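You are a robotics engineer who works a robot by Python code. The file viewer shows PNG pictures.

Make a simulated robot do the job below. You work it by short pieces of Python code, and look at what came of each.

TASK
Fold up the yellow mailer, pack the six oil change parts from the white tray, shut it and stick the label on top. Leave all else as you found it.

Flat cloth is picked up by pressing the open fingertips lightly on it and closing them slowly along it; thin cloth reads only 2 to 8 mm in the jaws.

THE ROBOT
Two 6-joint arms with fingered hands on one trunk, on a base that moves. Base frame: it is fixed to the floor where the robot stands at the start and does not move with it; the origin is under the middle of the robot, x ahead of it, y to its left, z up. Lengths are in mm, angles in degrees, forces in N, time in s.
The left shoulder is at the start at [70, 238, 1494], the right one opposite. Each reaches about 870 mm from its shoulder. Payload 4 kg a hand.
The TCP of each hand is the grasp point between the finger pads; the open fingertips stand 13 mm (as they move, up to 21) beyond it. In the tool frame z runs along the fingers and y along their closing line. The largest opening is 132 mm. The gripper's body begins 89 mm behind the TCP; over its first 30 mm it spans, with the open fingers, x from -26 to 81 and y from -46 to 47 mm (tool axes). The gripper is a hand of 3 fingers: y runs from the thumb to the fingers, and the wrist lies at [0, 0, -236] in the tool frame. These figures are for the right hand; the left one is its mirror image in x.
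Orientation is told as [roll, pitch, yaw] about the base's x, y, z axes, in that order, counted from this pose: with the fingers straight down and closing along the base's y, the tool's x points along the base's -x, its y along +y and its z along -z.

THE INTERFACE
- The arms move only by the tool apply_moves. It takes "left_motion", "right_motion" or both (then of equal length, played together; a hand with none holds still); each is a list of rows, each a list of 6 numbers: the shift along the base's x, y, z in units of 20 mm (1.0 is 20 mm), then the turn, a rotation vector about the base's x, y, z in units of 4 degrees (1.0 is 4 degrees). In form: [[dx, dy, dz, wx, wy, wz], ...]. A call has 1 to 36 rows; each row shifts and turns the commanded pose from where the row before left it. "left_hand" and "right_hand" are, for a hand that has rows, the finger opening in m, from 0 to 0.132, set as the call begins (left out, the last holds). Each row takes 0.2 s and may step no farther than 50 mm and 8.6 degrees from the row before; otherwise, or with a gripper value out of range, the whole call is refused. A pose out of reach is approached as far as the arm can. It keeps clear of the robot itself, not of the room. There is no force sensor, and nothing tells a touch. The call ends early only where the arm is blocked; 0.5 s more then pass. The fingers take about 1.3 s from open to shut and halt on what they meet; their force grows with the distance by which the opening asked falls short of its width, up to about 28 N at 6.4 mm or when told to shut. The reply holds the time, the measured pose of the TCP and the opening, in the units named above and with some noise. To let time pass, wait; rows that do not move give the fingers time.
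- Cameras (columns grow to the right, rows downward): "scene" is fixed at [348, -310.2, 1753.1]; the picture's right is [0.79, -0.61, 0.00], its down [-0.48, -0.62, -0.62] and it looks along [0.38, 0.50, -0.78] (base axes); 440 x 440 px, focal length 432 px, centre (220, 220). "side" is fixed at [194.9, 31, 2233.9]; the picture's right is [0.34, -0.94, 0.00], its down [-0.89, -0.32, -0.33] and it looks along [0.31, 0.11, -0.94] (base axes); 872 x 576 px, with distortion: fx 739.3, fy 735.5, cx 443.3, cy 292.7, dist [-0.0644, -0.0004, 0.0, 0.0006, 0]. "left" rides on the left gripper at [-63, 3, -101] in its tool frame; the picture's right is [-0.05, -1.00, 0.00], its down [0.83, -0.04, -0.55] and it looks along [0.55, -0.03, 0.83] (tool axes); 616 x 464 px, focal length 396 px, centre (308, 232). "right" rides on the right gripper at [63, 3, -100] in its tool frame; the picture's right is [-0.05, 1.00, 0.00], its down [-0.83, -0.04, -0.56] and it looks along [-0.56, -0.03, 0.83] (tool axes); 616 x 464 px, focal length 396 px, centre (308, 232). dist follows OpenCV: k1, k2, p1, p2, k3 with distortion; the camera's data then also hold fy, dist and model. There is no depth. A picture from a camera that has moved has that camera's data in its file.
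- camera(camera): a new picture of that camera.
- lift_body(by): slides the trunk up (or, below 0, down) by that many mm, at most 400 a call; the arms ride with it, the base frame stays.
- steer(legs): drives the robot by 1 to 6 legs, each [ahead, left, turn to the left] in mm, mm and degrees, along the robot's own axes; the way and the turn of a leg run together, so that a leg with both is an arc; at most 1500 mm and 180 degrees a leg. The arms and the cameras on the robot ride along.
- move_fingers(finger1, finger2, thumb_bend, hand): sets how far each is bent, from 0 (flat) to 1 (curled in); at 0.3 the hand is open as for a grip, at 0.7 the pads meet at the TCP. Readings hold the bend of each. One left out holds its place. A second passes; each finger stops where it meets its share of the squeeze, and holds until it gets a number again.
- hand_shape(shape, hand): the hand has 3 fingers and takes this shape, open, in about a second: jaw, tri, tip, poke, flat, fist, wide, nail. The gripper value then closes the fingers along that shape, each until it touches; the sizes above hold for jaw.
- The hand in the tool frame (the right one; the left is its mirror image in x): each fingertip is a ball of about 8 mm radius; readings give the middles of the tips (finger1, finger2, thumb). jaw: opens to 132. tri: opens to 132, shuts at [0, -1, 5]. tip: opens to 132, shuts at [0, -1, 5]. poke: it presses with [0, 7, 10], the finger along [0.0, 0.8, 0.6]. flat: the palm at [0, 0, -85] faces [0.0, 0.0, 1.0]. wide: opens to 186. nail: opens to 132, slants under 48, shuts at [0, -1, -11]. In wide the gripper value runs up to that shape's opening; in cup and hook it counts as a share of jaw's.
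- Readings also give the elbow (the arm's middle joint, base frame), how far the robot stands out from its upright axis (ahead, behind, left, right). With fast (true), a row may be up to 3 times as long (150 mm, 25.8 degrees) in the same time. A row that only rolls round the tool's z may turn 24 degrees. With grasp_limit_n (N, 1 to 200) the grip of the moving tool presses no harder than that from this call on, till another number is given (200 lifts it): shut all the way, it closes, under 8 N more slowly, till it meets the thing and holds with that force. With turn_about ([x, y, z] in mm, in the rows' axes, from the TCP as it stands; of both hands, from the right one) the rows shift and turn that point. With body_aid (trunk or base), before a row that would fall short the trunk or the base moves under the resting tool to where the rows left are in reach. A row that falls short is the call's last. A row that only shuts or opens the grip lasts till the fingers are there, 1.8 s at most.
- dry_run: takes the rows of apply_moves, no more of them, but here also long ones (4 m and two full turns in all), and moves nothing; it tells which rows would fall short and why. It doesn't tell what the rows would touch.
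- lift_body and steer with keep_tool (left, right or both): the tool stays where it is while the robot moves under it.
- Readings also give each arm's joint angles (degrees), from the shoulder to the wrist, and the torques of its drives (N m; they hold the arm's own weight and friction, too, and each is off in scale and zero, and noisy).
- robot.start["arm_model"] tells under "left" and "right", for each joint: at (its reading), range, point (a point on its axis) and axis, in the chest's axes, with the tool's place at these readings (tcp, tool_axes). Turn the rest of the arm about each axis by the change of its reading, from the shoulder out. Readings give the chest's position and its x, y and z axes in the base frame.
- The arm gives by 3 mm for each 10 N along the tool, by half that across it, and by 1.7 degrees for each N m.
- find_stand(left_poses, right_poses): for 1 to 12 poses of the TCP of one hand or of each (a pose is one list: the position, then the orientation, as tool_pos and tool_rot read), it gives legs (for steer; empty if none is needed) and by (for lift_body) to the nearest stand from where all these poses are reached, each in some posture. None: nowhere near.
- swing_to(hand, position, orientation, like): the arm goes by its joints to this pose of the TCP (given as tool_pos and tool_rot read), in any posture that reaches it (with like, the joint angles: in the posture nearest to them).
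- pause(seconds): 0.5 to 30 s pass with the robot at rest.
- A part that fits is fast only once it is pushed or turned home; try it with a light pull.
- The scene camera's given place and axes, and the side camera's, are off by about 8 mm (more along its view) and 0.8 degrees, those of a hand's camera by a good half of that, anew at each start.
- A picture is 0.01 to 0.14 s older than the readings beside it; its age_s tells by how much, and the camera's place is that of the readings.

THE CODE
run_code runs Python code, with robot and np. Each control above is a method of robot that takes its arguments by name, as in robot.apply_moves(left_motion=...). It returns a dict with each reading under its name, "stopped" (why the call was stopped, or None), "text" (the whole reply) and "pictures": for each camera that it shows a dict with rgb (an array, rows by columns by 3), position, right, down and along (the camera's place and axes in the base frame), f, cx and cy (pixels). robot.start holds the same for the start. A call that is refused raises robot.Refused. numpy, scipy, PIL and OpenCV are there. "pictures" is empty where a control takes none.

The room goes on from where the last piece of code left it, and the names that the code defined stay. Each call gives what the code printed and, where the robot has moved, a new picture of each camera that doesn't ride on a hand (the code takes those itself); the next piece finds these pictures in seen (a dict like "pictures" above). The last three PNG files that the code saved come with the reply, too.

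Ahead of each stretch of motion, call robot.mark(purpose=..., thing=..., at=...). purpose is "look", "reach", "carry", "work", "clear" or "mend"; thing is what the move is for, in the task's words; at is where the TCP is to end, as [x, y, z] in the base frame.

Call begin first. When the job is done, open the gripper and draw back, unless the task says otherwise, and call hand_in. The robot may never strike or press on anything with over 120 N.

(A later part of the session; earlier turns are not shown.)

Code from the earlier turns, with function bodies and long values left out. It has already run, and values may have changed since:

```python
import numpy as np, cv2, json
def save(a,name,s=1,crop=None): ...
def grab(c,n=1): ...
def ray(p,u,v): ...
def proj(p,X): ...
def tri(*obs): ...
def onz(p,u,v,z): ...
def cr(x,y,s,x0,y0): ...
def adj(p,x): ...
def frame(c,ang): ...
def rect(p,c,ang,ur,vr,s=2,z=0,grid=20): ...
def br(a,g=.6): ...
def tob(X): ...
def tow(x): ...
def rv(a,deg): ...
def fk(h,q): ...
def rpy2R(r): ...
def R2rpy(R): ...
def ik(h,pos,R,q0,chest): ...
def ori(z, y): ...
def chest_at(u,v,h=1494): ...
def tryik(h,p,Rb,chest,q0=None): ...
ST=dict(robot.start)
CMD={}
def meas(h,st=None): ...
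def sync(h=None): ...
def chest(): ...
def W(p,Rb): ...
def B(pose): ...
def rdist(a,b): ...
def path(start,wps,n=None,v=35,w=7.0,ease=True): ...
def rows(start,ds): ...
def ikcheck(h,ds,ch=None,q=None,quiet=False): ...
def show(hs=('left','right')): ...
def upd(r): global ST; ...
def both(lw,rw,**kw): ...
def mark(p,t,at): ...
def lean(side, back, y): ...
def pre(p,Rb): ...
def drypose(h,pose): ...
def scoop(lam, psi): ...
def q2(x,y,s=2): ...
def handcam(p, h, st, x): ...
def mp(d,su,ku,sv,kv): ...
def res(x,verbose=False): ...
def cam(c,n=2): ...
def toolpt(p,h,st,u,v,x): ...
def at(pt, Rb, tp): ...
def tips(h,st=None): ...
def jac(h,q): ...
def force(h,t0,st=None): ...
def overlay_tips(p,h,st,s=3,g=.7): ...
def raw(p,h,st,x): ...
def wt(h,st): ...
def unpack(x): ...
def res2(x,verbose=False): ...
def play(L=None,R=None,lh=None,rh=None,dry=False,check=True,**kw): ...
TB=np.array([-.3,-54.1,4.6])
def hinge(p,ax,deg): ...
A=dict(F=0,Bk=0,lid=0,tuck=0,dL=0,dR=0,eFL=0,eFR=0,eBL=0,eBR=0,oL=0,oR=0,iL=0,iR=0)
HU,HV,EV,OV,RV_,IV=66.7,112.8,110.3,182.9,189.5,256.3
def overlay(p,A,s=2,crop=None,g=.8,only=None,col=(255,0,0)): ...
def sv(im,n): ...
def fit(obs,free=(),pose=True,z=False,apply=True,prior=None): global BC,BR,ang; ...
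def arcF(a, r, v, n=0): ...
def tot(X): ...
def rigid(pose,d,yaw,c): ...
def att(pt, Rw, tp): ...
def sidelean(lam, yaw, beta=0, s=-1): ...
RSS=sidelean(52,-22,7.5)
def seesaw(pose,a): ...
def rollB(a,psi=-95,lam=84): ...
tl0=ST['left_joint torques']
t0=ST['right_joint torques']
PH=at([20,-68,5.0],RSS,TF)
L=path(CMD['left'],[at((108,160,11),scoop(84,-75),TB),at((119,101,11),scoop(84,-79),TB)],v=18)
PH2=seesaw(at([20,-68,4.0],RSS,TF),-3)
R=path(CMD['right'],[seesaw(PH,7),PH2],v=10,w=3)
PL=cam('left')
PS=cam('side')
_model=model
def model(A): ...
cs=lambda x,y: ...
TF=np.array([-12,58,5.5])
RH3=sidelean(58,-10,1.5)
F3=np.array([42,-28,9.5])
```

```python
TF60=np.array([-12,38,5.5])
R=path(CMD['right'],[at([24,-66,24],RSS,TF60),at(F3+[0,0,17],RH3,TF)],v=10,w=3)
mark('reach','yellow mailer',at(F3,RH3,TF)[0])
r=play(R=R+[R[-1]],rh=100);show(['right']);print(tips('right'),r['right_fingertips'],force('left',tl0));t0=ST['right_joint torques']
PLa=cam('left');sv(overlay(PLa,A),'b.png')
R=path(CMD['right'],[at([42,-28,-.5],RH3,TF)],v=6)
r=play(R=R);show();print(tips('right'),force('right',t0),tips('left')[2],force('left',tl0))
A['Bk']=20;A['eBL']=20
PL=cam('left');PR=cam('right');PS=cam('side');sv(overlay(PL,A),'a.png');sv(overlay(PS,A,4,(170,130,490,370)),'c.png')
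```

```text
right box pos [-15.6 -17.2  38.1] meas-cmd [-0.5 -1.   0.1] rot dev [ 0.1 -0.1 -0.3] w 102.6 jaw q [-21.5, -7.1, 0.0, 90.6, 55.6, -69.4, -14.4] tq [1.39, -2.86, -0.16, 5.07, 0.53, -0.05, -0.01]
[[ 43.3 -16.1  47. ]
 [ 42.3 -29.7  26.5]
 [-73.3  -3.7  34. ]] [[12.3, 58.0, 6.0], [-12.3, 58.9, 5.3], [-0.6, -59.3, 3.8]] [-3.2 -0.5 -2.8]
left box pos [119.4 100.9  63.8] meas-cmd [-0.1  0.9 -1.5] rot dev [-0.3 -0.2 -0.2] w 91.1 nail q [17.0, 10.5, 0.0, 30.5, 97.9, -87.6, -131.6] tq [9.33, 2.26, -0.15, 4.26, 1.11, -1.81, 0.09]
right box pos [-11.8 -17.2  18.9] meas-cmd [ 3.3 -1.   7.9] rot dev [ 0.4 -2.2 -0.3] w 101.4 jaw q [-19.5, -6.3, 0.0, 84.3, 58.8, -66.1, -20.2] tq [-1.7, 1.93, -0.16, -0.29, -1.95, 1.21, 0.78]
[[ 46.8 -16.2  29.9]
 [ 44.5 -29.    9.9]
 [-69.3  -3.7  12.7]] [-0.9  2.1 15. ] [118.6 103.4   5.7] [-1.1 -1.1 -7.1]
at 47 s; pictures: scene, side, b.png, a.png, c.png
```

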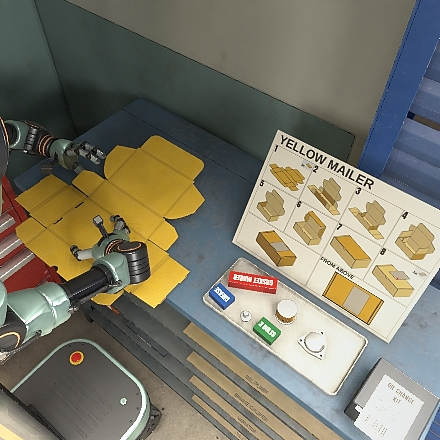

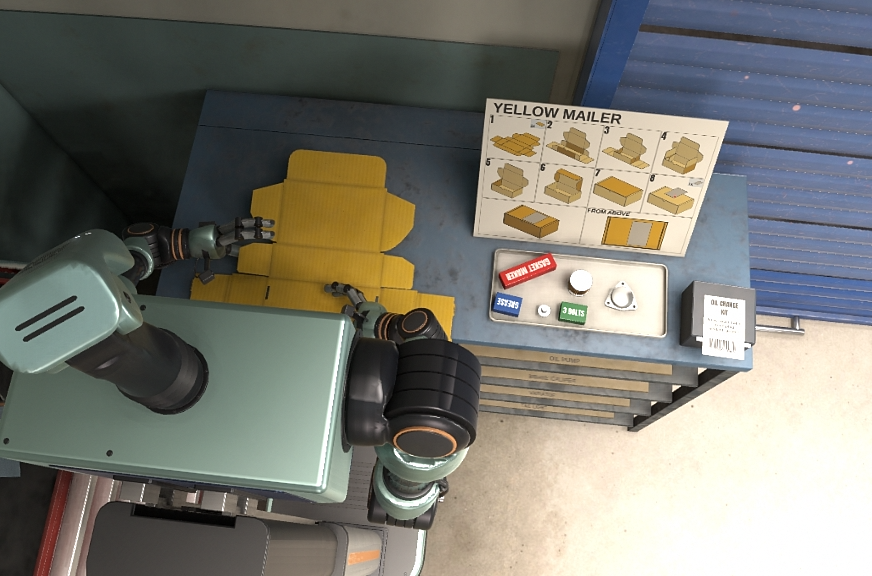

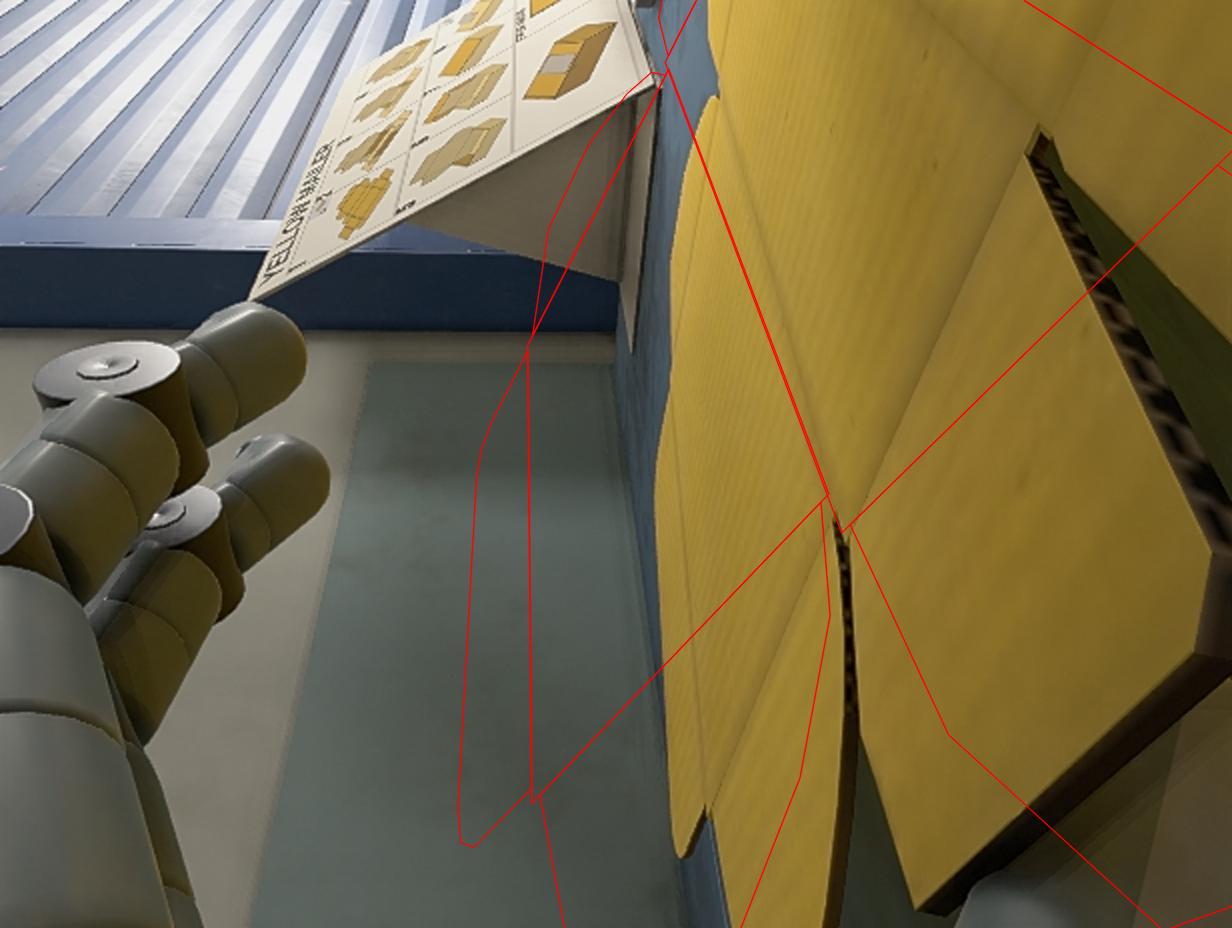

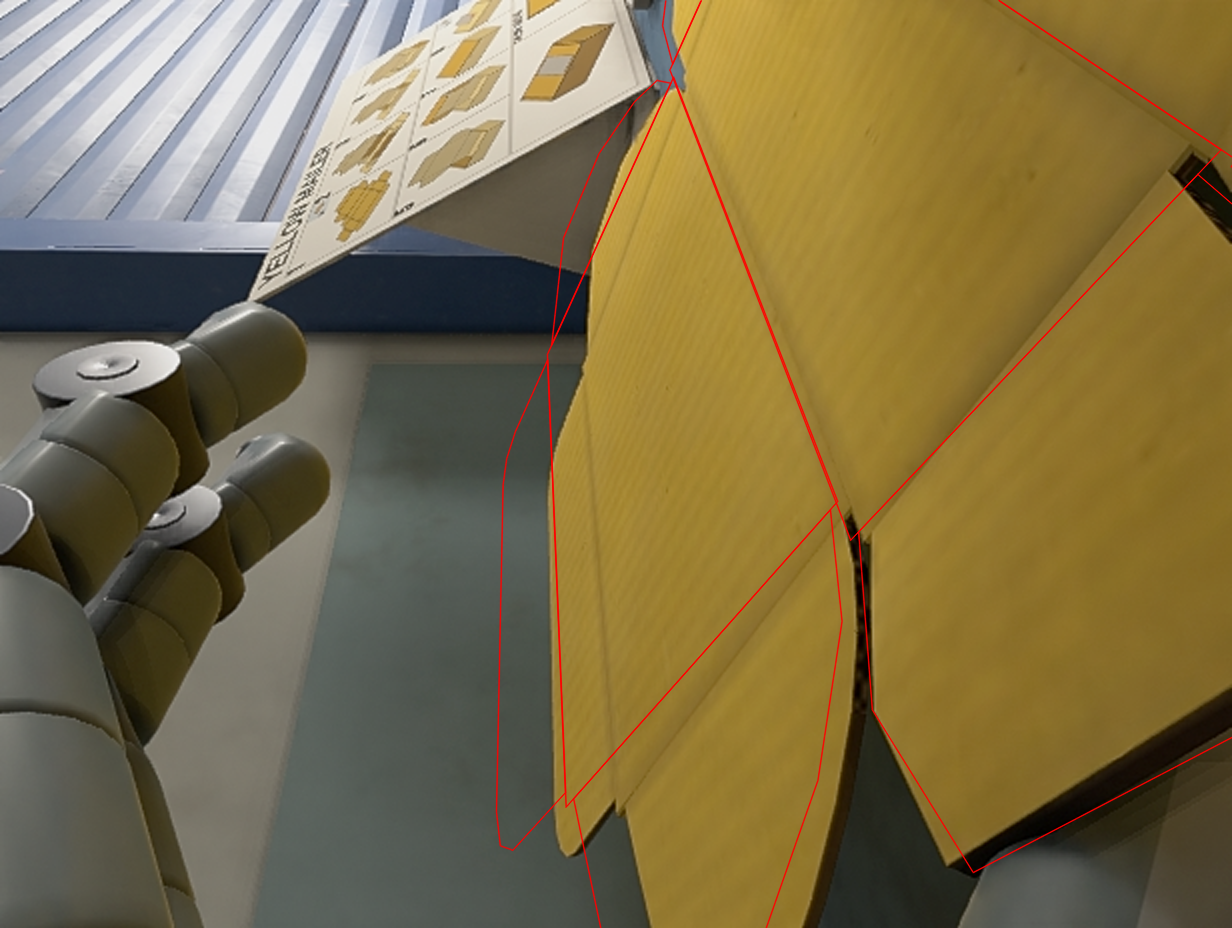

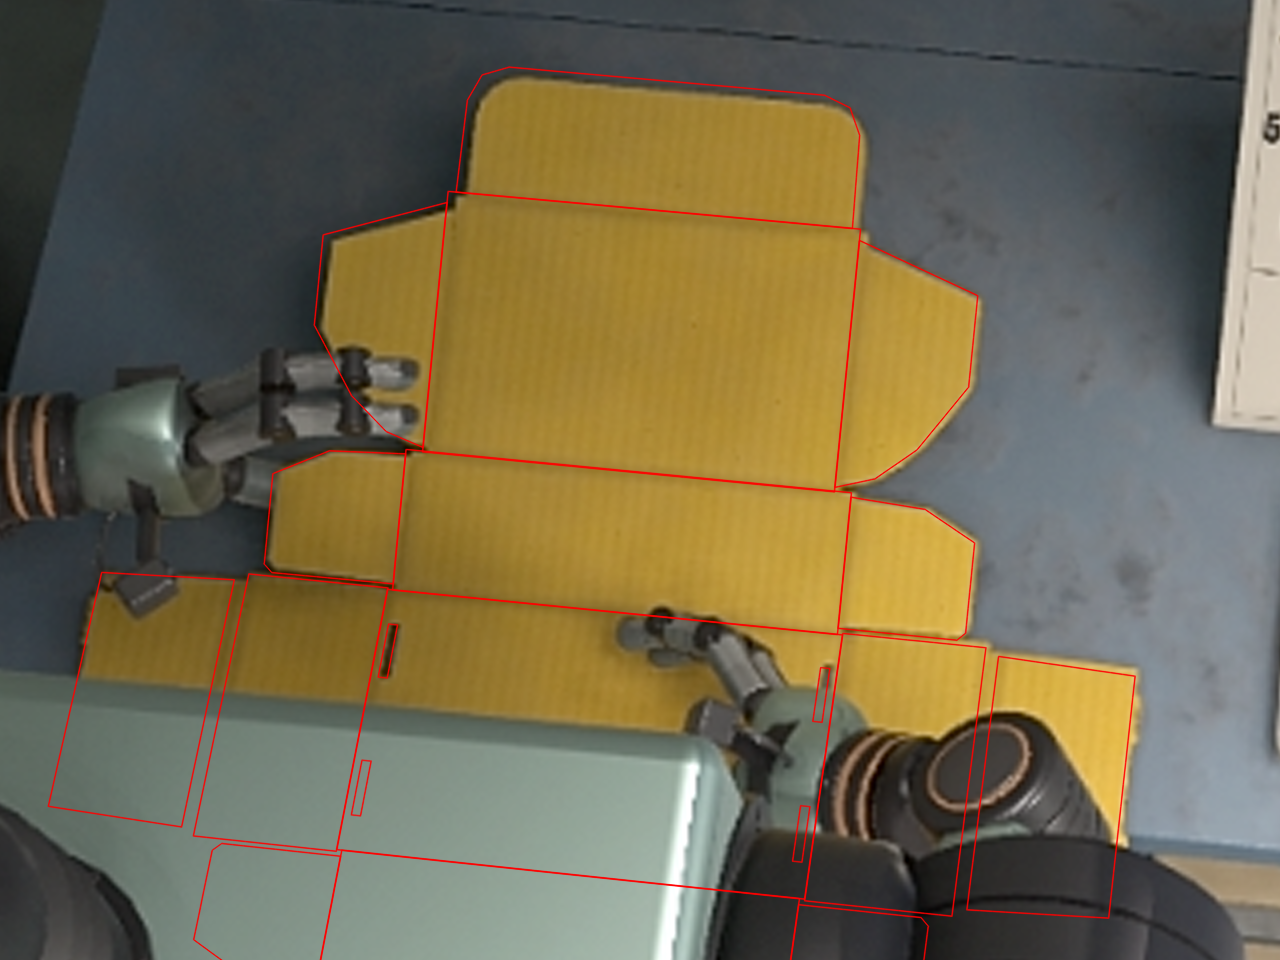

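```python
fit([(PLa,'base',(66.7,110.3),q2(1041,127)),(PLa,'Bk',(136.2,110.3),q2(850,543)),(PLa,'eBL',(131.6,146.8),q2(860,735)),(PLa,'eBL',(117.7,172.4),q2(917,907)),(PLa,'eBL',(73.5,172.4),q2(1197,652)),(PLa,'eBL',(69.7,168.5),q2(1212,556)),(PLa,'lid',(264.5,102),q2(706,815)),(PLa,'lid',(137,102),q2(835,516)),(PLa,'lid',(137,-102),q2(717,97))],free=('pitch','roll','dz','Bk','eBL'),apply=False)
fit([(PL,'base',(66.7,110.3),q2(1192,148)),(PL,'Bk',(136.2,110.3),q2(872,537)),(PL,'eBL',(131.6,146.8),q2(873,712)),(PL,'eBL',(117.7,172.4),q2(947,862)),(PL,'lid',(264.5,102),q2(620,812)),(PL,'lid',(137,102),q2(851,512)),(PL,'lid',(137,-102),q2(681,90)),
(PS,'dL',(237.6,162),cs(331,239)),(PS,'dR',(237.6,-162),cs(981,298)),(PS,'eBR',(117.7,-172.4),cs(979,538)),(PS,'base',(35.1,106.8),cs(390,650)),(PS,'iR',(60.6,-256.3),cs(1139,670)),(PS,'iL',(60.6,256.3),cs(97,577))],free=('Bk','lid','eBL'))
print(tips('left'),ST['left_fingertips'],tips('right'))
```

```text
base (66.7, 110.3) [-0.1  0.9]; Bk (136.2, 110.3) [-1.5  2.6]; eBL (131.6, 146.8) [ 0.9 -0.6]; eBL (117.7, 172.4) [-0.9  1.2]; eBL (73.5, 172.4) [-0.4 -0.5]; eBL (69.7, 168.5) [ 0.9 -0.1]; lid (264.5, 102) [ 0.7 -0.5]; lid (137, 102) [ 0.1 -0.7]; lid (137, -102) [-0.  -0.3]; 
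shift [ 1.3 -2.2  0.5  0. ] {'pitch': 0.6, 'roll': 4.3, 'dz': 13.0, 'Bk': 1.0, 'eBL': 11.8}
base (66.7, 110.3) [9.3 3.7]; Bk (136.2, 110.3) [-1.8  4.5]; eBL (131.6, 146.8) [ 1.  -2.1]; eBL (117.7, 172.4) [ 0.4 -2.5]; lid (264.5, 102) [0.  0.1]; lid (137, 102) [0.1 0.1]; lid (137, -102) [ 0.3 -0.1]; dL (237.6, 162) [ 0.  -0.4]; dR (237.6, -162) [-0.2 -0.8]; eBR (117.7, -172.4) [-0.6  0.1]; base (35.1, 106.8) [-0.1 -0.3]; iR (60.6, -256.3) [-0.5  0.1]; iL (60.6, 256.3) [ 1.5 -1.4]; 
shift [ 1.6 -1.1  0.3  0. ] {'Bk': 16.5, 'lid': -1.8, 'eBL': 23.4}
[[108.5  89.4 115.8]
 [132.4  93.8 116.5]
 [117.5 104.    5.7]] [[-11.8, 52.7, 4.9], [12.5, 53.4, 4.8], [-0.5, -58.1, 3.2]] [[ 45.1 -15.2  29.9]
 [ 42.8 -28.1   9.9]
 [-70.9  -2.3  12.7]]
at 47 s; pictures: none, as the robot has not moved
```

```python
def arcB(a,r,v,n=-11):
    a=np.radians(a);return np.array([HU+r*np.cos(a)-n*np.sin(a),v,r*np.sin(a)+n*np.cos(a)])
def oB(zu,zw,roll): return ori((zu,-1,zw),(-np.sin(np.radians(roll)),0,np.cos(np.radians(roll))))
KB=[(30,.15,-.11,2),(45,.06,-.11,8),(60,-.02,-.11,15),(75,-.09,-.11,24),(90,-.14,-.11,34),(102,-.17,-.11,42),(112,-.18,-.11,48)]
wp=[at(arcB(a,53,101),oB(zu,zw,ro),TB) for a,zu,zw,ro in KB]
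L=path(CMD['left'],wp,v=7,w=4)
play(L,dry=True)
mark('work','yellow mailer back wall',L[-1][0])
r=play(L);show();print(tips('right'),force('right',t0),tips('left')[2],r['left_fingertips'])
A['Bk']=106;A['lid']=0;A['eBL']=12
PL=cam('left');PR=cam('right');PS=cam('side');PC=cam('scene');sv(overlay(PL,A),'a.png');sv(overlay(PC,A,5,(0,80,240,320)),'b.png');sv(overlay(PS,A,4,(170,130,490,370)),'c.png')
```

```text
left rows 18 ik err 0.0 margin 0 maxstep 3 end q [   7.   13.    0.   50.   89. -104. -172.] []
every row is in reach

left box pos [ 20.2 108.3  91. ] meas-cmd [ 1.9 -0.3  0.4] rot dev [-0.3 -0.7 -0.2] w 88.9 nail q [7.3, 12.5, 0.0, 50.2, 88.6, -103.7, -172.2] tq [5.07, 3.52, -0.1, 3.01, -0.17, -1.26, 0.15]
right box pos [-14.4 -15.8  17. ] meas-cmd [ 2.4 -0.8  6. ] rot dev [ 0.4 -1.9 -0.2] w 99.9 jaw q [-19.4, -6.3, 0.0, 84.1, 58.7, -66.3, -20.0] tq [0.43, 1.4, -0.11, 1.08, -1.56, 1.38, 0.72]
[[ 44.2 -14.9  27.8]
 [ 42.8 -28.6   6.9]
 [-71.9  -2.1  11.1]] [-2.7  2.4 12.6] [ 58.5 101.2  55.6] [[-11.8, 52.7, 4.9], [12.5, 53.4, 4.8], [0.0, -52.5, 3.8]]
at 51 s; pictures: scene, side, a.png, b.png, c.png
```

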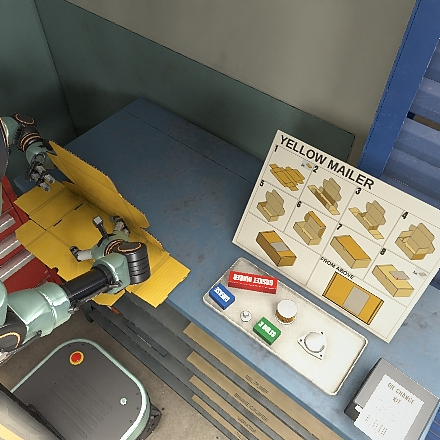

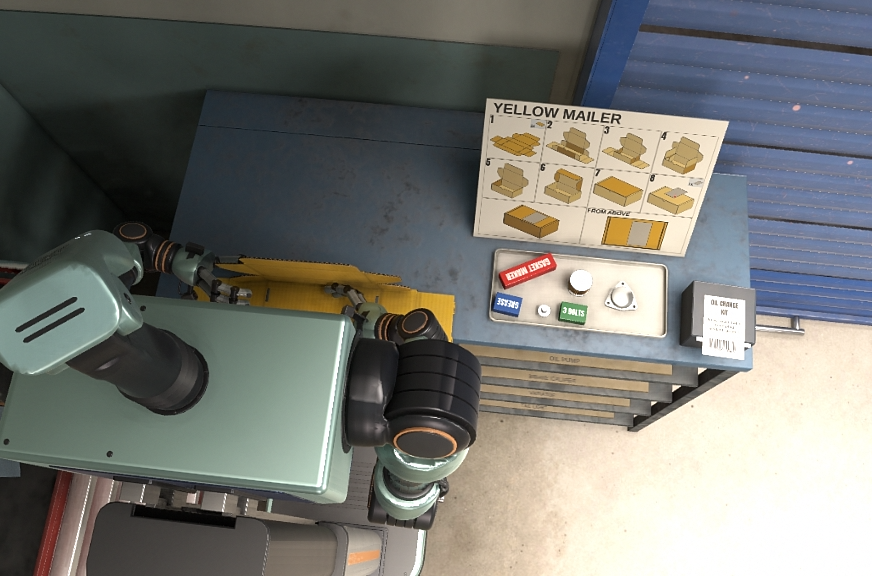

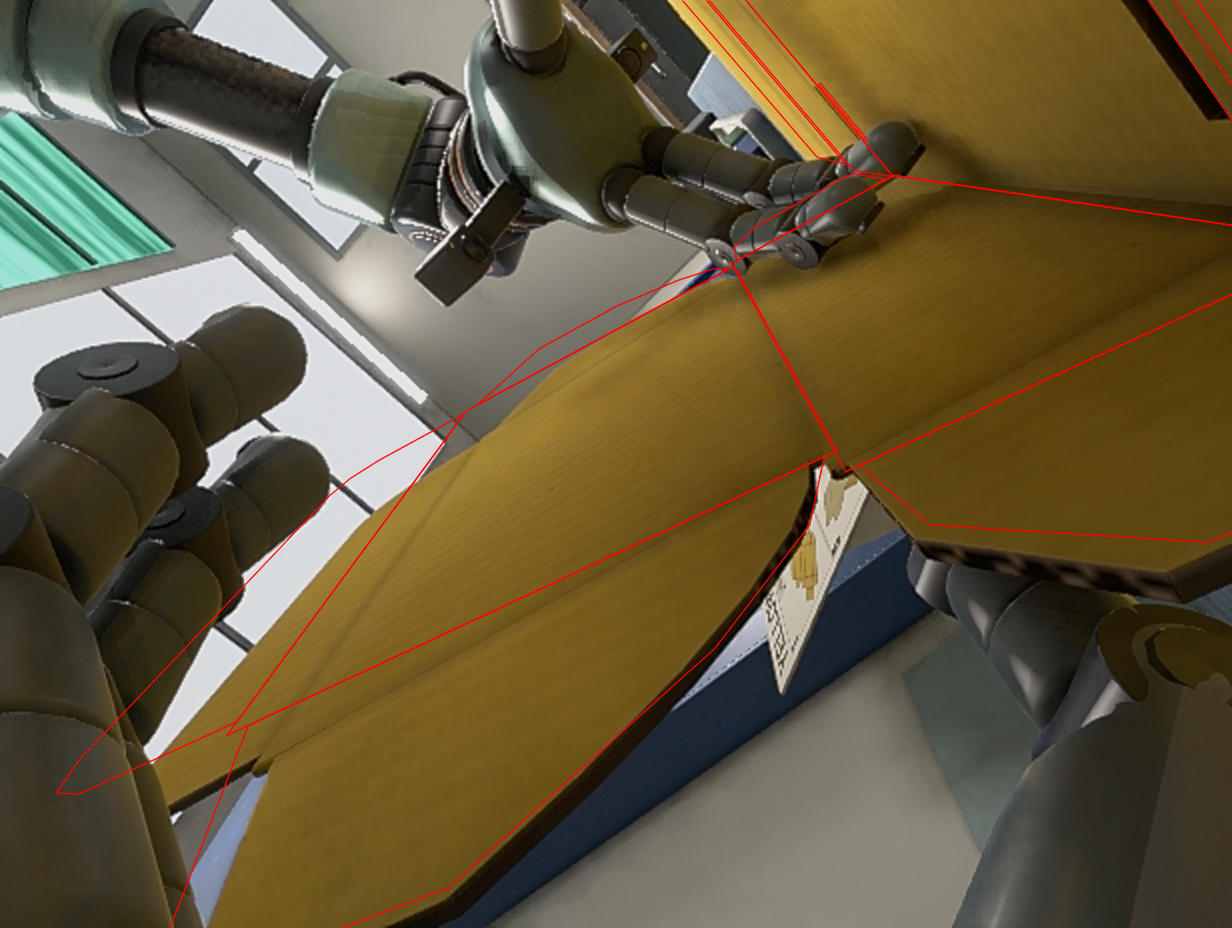

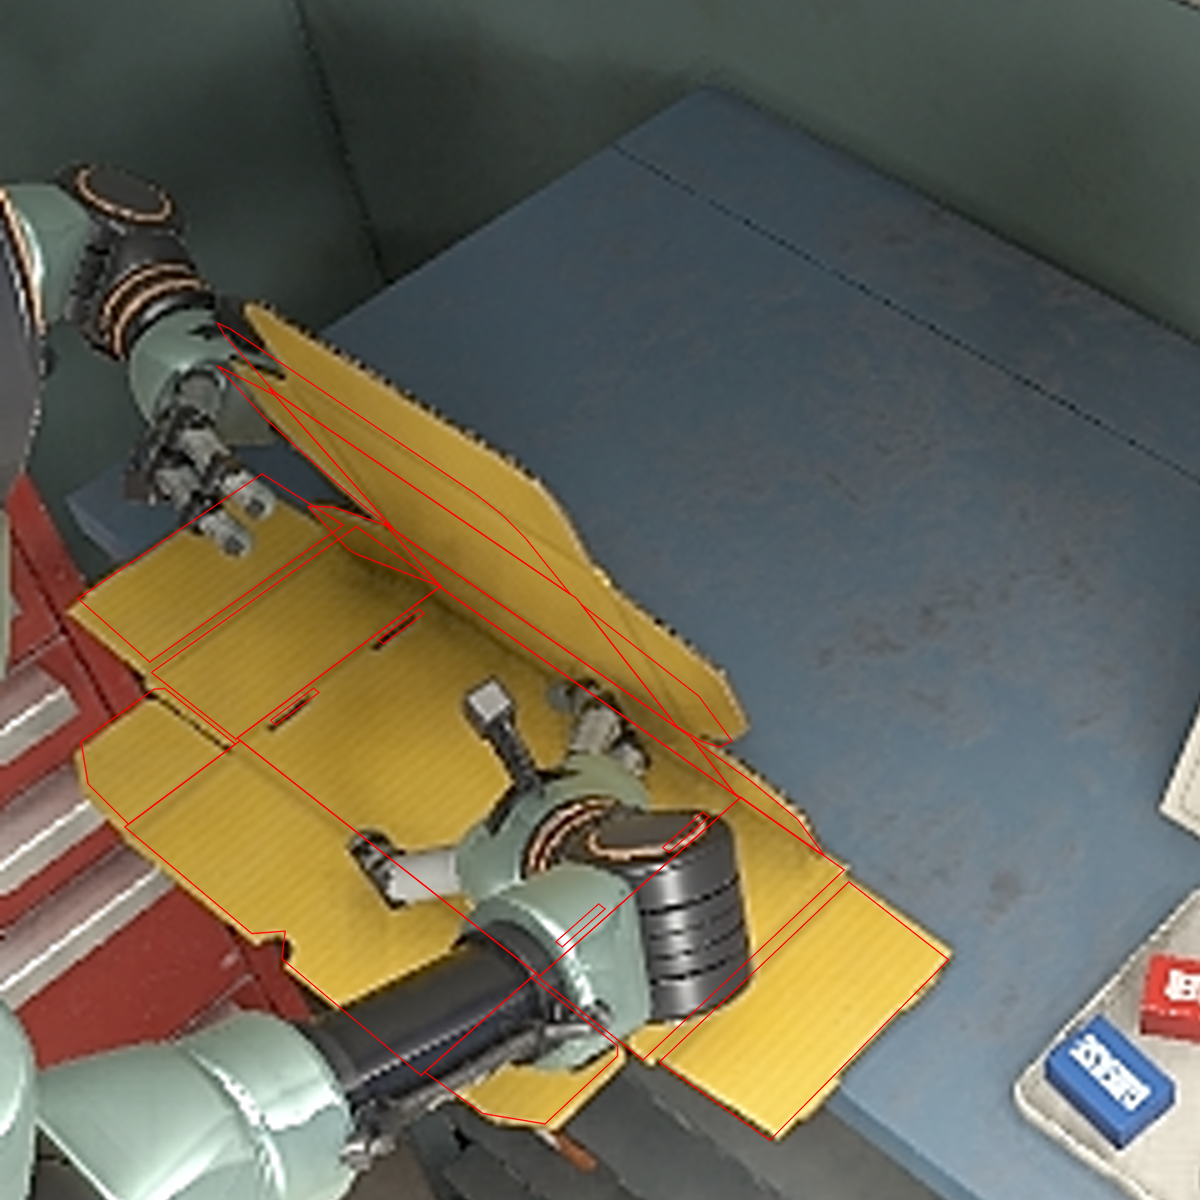

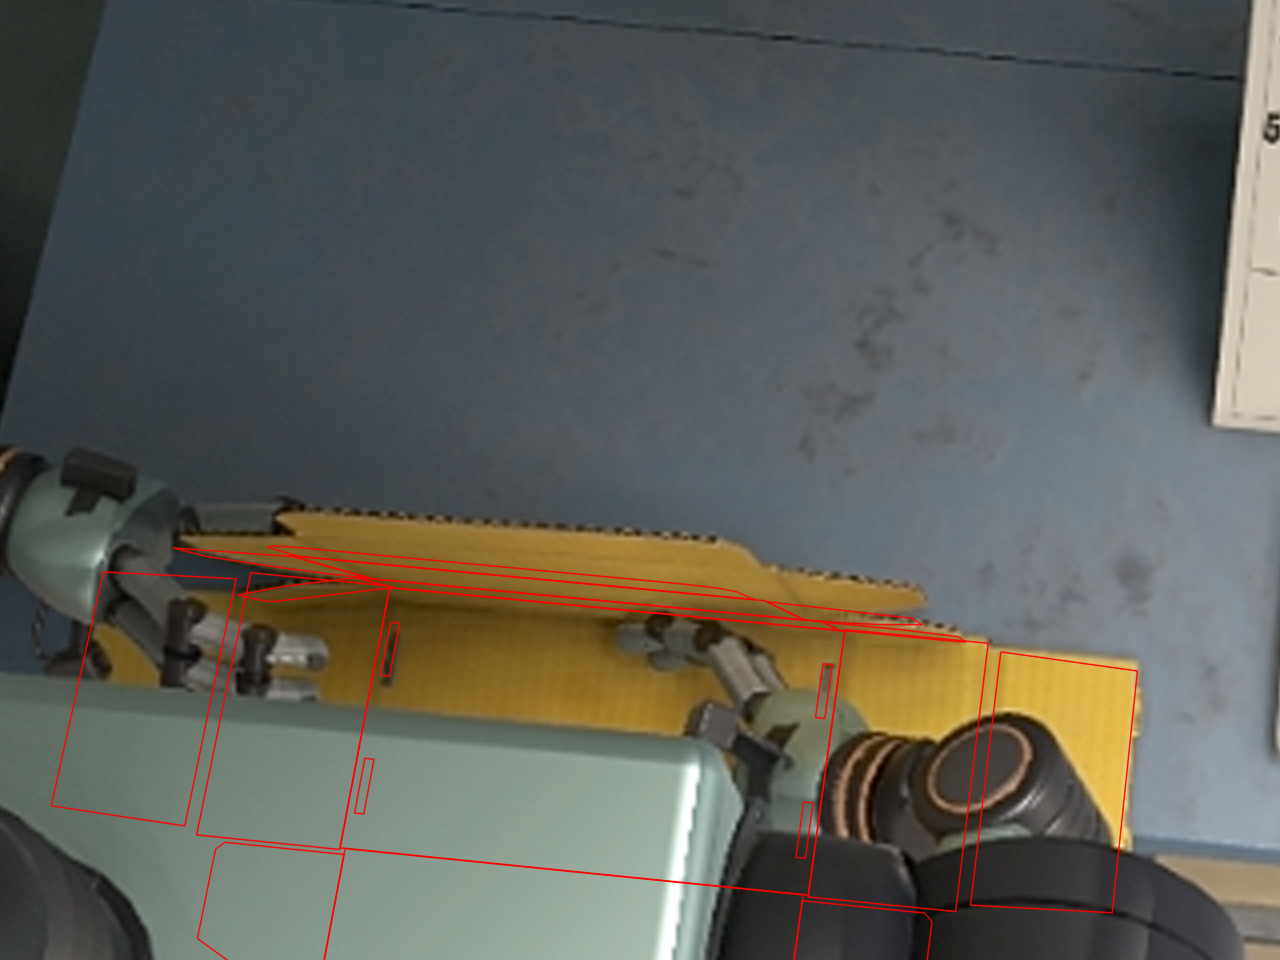

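```python
cc=lambda x,y:cr(x,y,5,0,80)
fit([(PC,'iL',(-60.6,256.3),cc(66,612)),(PC,'iR',(-60.6,-256.3),cc(777,1139)),(PC,'iR',(60.6,-256.3),cc(954,956)),(PC,'base',(35.1,106.8),cc(396,632)),(PC,'base',(-35.1,106.8),cc(292,713)),(PS,'base',(35.1,106.8),cs(389,656)),(PS,'iR',(60.6,-256.3),cs(1140,662)),
(PL,'Bk',(136.2,110.3),q2(836,470)),(PL,'lid',(264.5,102),q2(253,768)),(PL,'eBL',(131.6,146.8),q2(918,540)),(PL,'eBL',(117.7,172.4),q2(1167,572)),(PS,'dL',(237.6,162),cs(180,538)),(PS,'dR',(237.6,-162),cs(920,591)),(PC,'dR',(192.9,-162),cc(748,725))],free=('Bk','lid','eBL'))
print(tips('left')[2])
RB=B(CMD['left'])[1];pb=B(CMD['left'])[0]+RB@TB
L=path(CMD['left'],[at(pb+[12,2,0],RB,TB),at(pb+[26,8,-2],oB(-.16,-.11,42),TB)],v=9)
mark('clear','yellow mailer back wall',L[-1][0])
r=play(L);show();print(tips('left')[2],r['left_fingertips'])
A['Bk']=86
PL=cam('left');PR=cam('right');PS=cam('side');PC=cam('scene');sv(overlay(PL,A),'a.png');sv(overlay(PC,A,5,(0,80,240,320)),'b.png');sv(overlay(PS,A,4,(170,130,490,370)),'c.png')
```

```text
iL (-60.6, 256.3) [ 0.2 -0. ]; iR (-60.6, -256.3) [0.6 0.2]; iR (60.6, -256.3) [-0.2  0.1]; base (35.1, 106.8) [-0.4  0.4]; base (-35.1, 106.8) [-0.6  0.6]; base (35.1, 106.8) [0.4 1.1]; iR (60.6, -256.3) [-0.2  0.8]; Bk (136.2, 110.3) [-0.5  1.2]; lid (264.5, 102) [ 0.9 -2.9]; eBL (131.6, 146.8) [-2.2  0.2]; eBL (117.7, 172.4) [ 1.8 -0.3]; dL (237.6, 162) [-0.7 -0.8]; dR (237.6, -162) [-0.3 -0.8]; dR (192.9, -162) [ 0.1 -0. ]; 
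shift [-3.4 -2.4  1.4  0. ] {'Bk': 101.2, 'lid': 0.9, 'eBL': 7.8}
[ 64.3 102.1  55.6]
left box pos [ 51.5 116.5  91.8] meas-cmd [-2.3  0.8 -0.5] rot dev [-0.1 -0.5 -0.3] w 90.0 nail q [11.6, 12.9, 0.0, 44.5, 89.1, -102.5, -167.4] tq [7.67, 2.91, -0.15, 3.8, 0.38, -0.93, 0.12]
right box pos [-11.7 -13.   17. ] meas-cmd [ 2.1 -0.7  6. ] rot dev [ 0.4 -1.9 -0.1] w 99.8 jaw q [-19.4, -6.3, 0.0, 84.2, 58.7, -66.3, -20.0] tq [0.61, 1.25, 0.07, 1.2, -1.55, 1.44, 0.72]
[ 86.7 110.9  51.1] [[-11.8, 52.7, 4.9], [12.5, 53.4, 4.8], [-0.5, -54.0, 4.2]]
at 53 s; pictures: scene, side, a.png, b.png, c.png
```

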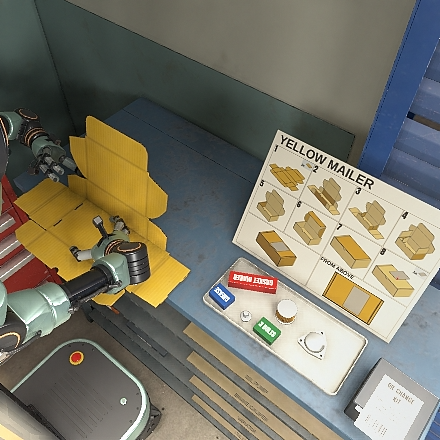

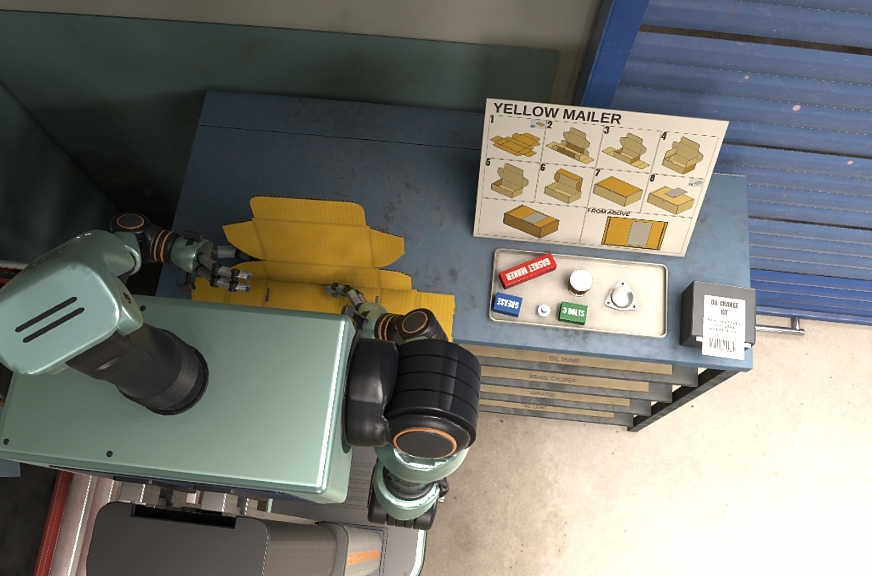

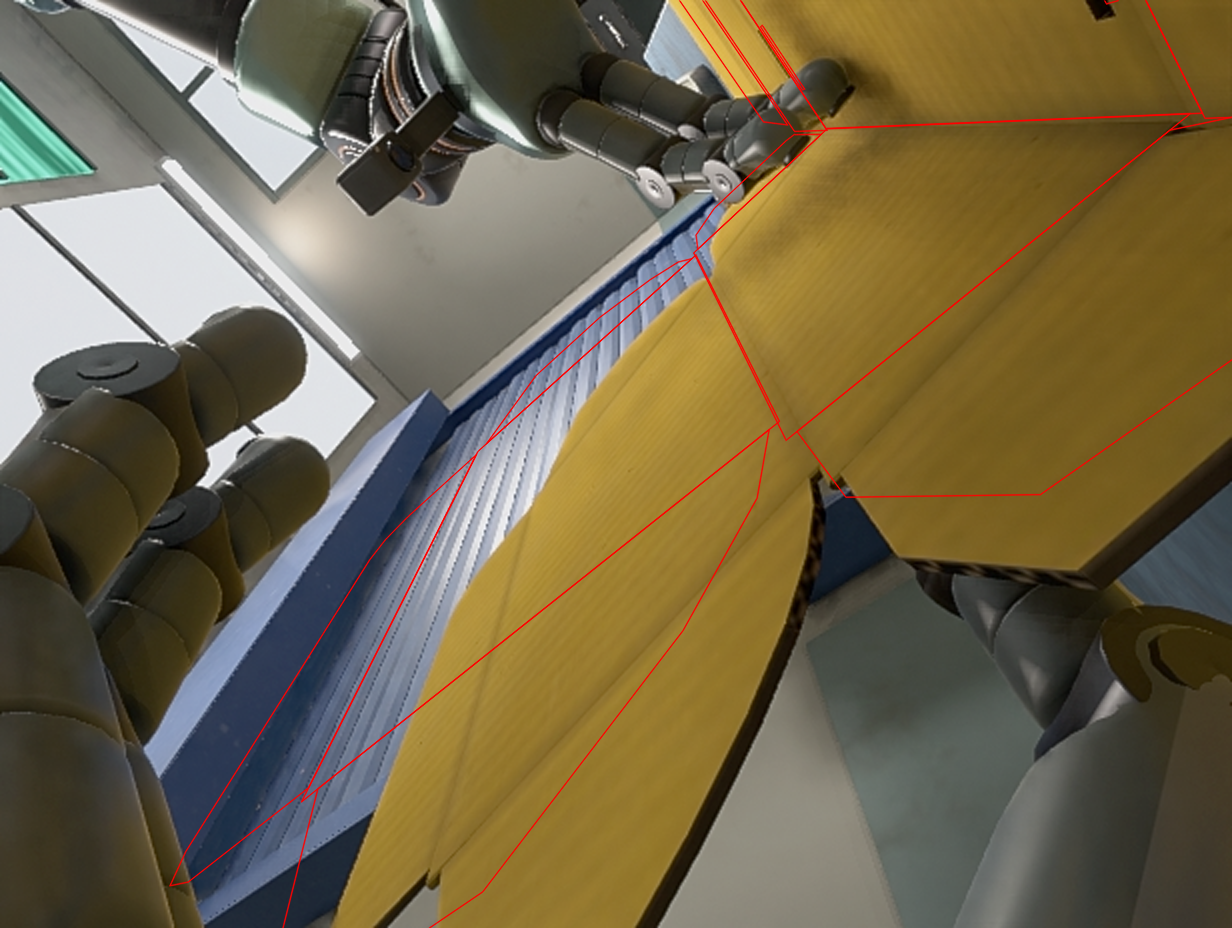

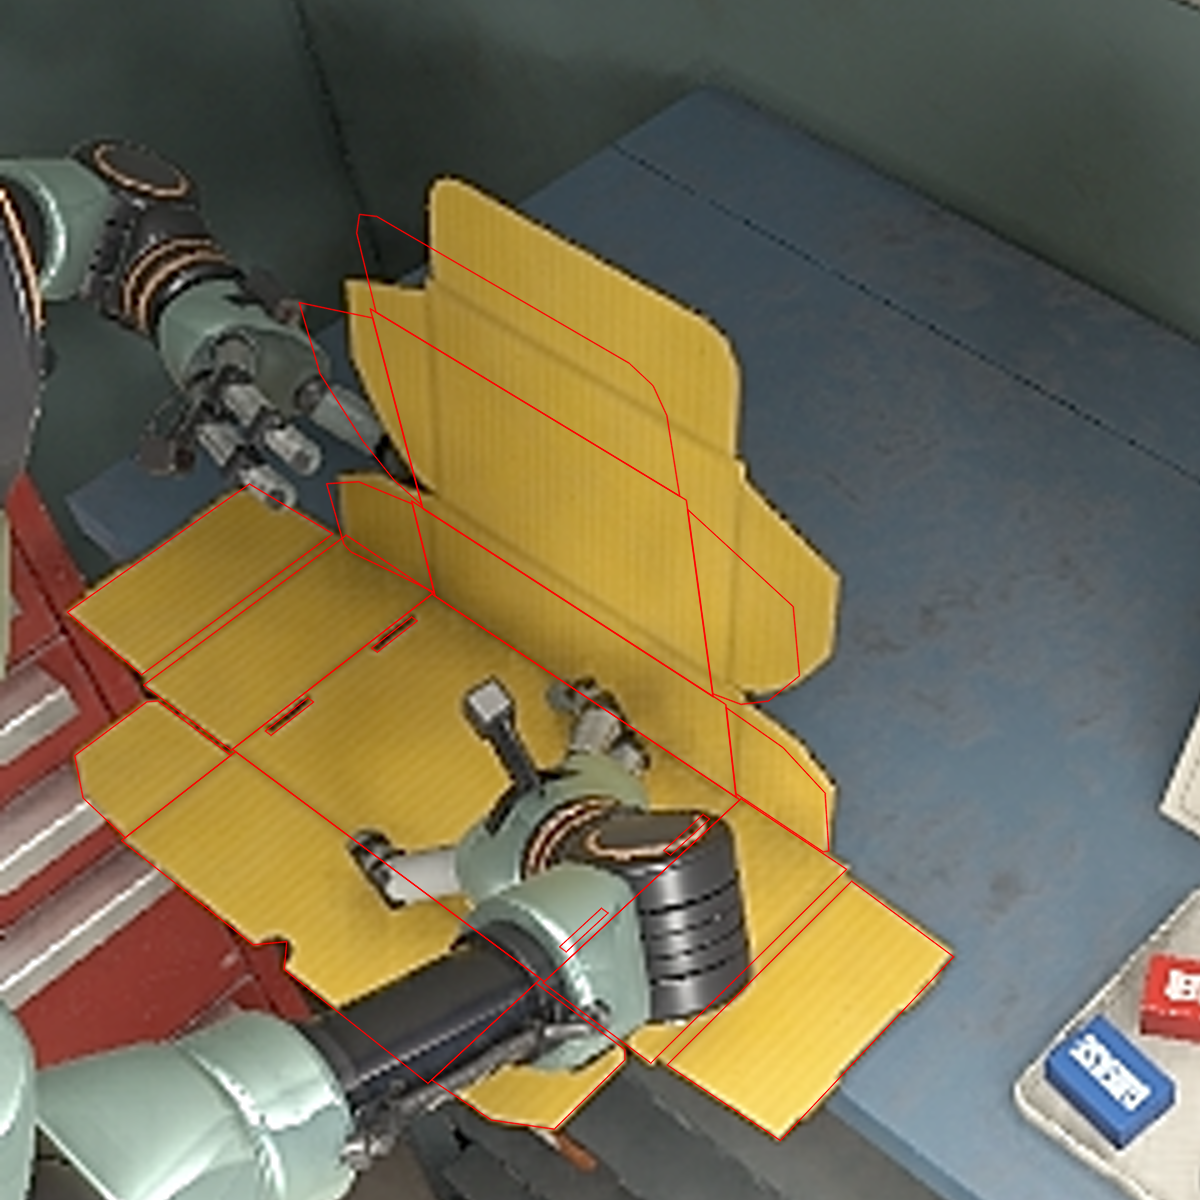

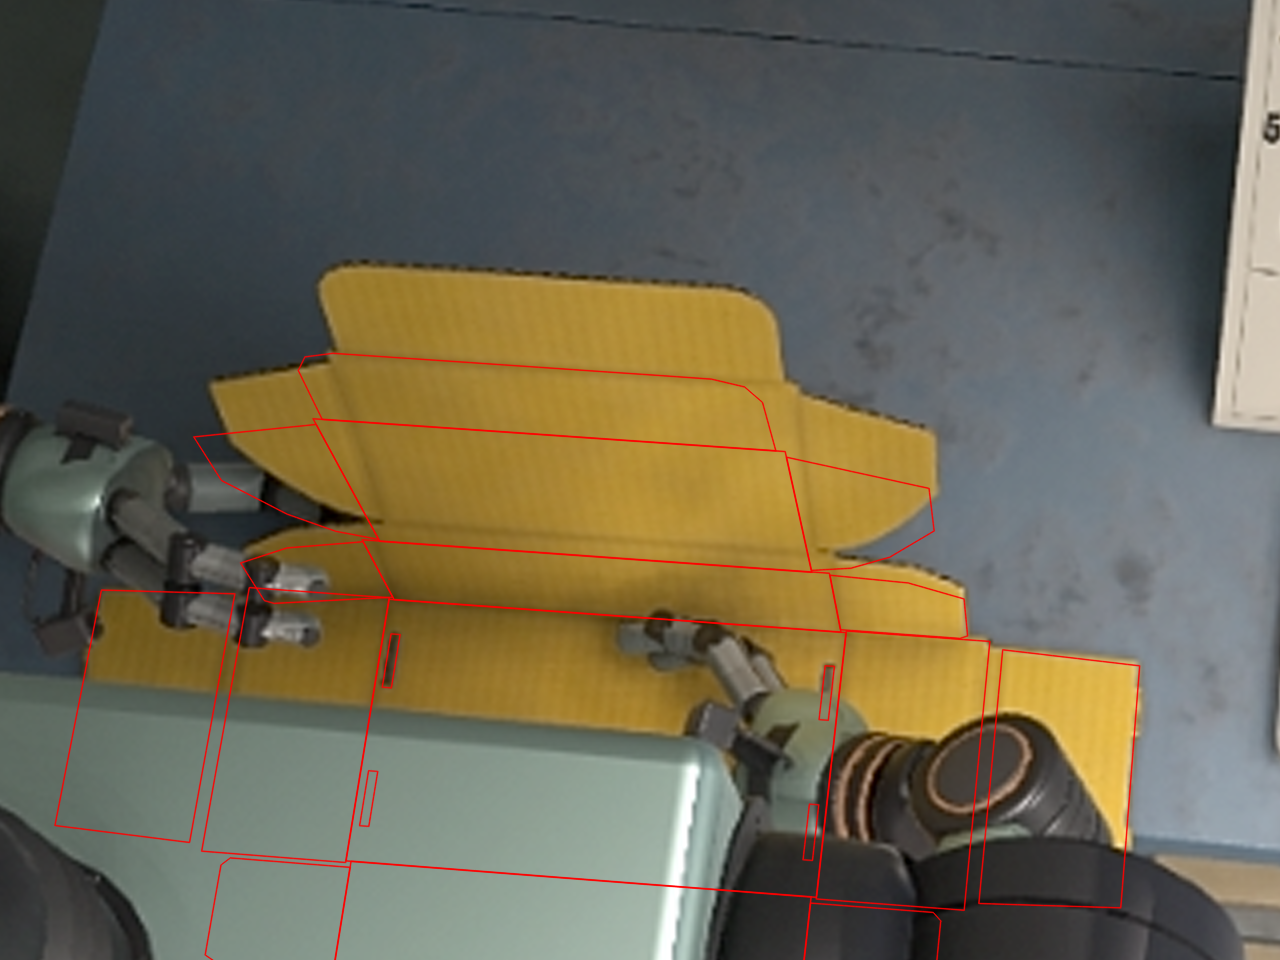

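```python
fit([(PS,'dL',(237.6,162),cs(210,383)),(PS,'dR',(237.6,-162),cs(936,434)),(PC,'dR',(237.6,-162),cc(839,577)),(PC,'dL',(237.6,162),cc(345,281)),(PL,'Bk',(136.2,110.3),q2(833,484)),(PL,'lid',(264.5,102),q2(428,880)),(PL,'eBL',(131.6,146.8),q2(896,556)),(PL,'eBL',(117.7,172.4),q2(1080,571))],free=('Bk','lid','eBL'),pose=False)
PSa=PS
RB=B(CMD['left'])[1];pb=B(CMD['left'])[0]+RB@TB
L=path(CMD['left'],[at(pb+[10,0,-4],RB,TB)],v=9)
r=play(L);print(tips('left')[2],r['left_fingertips'])
PL=cam('left');PS=cam('side');sv(overlay(PL,A),'a.png');sv(overlay(PS,A,4,(170,130,490,370)),'c.png')
```

```text
dL (237.6, 162) [-0.6 -0.6]; dR (237.6, -162) [-0.1 -0.8]; dR (237.6, -162) [-0.2 -0.6]; dL (237.6, 162) [ 0.4 -0.5]; Bk (136.2, 110.3) [ 0.4 -0.1]; lid (264.5, 102) [-0.5  0.3]; eBL (131.6, 146.8) [ 1.  -0.8]; eBL (117.7, 172.4) [ 1.  -4.1]; 
shift [ 0. -0. -0.  0.] {'Bk': 76.6, 'lid': 0.2, 'eBL': 8.5}
[ 97.6 110.   48.5] [[-11.8, 52.7, 4.9], [12.5, 53.4, 4.8], [-0.5, -54.0, 4.2]]
at 54 s; pictures: scene, side, a.png, c.png
```

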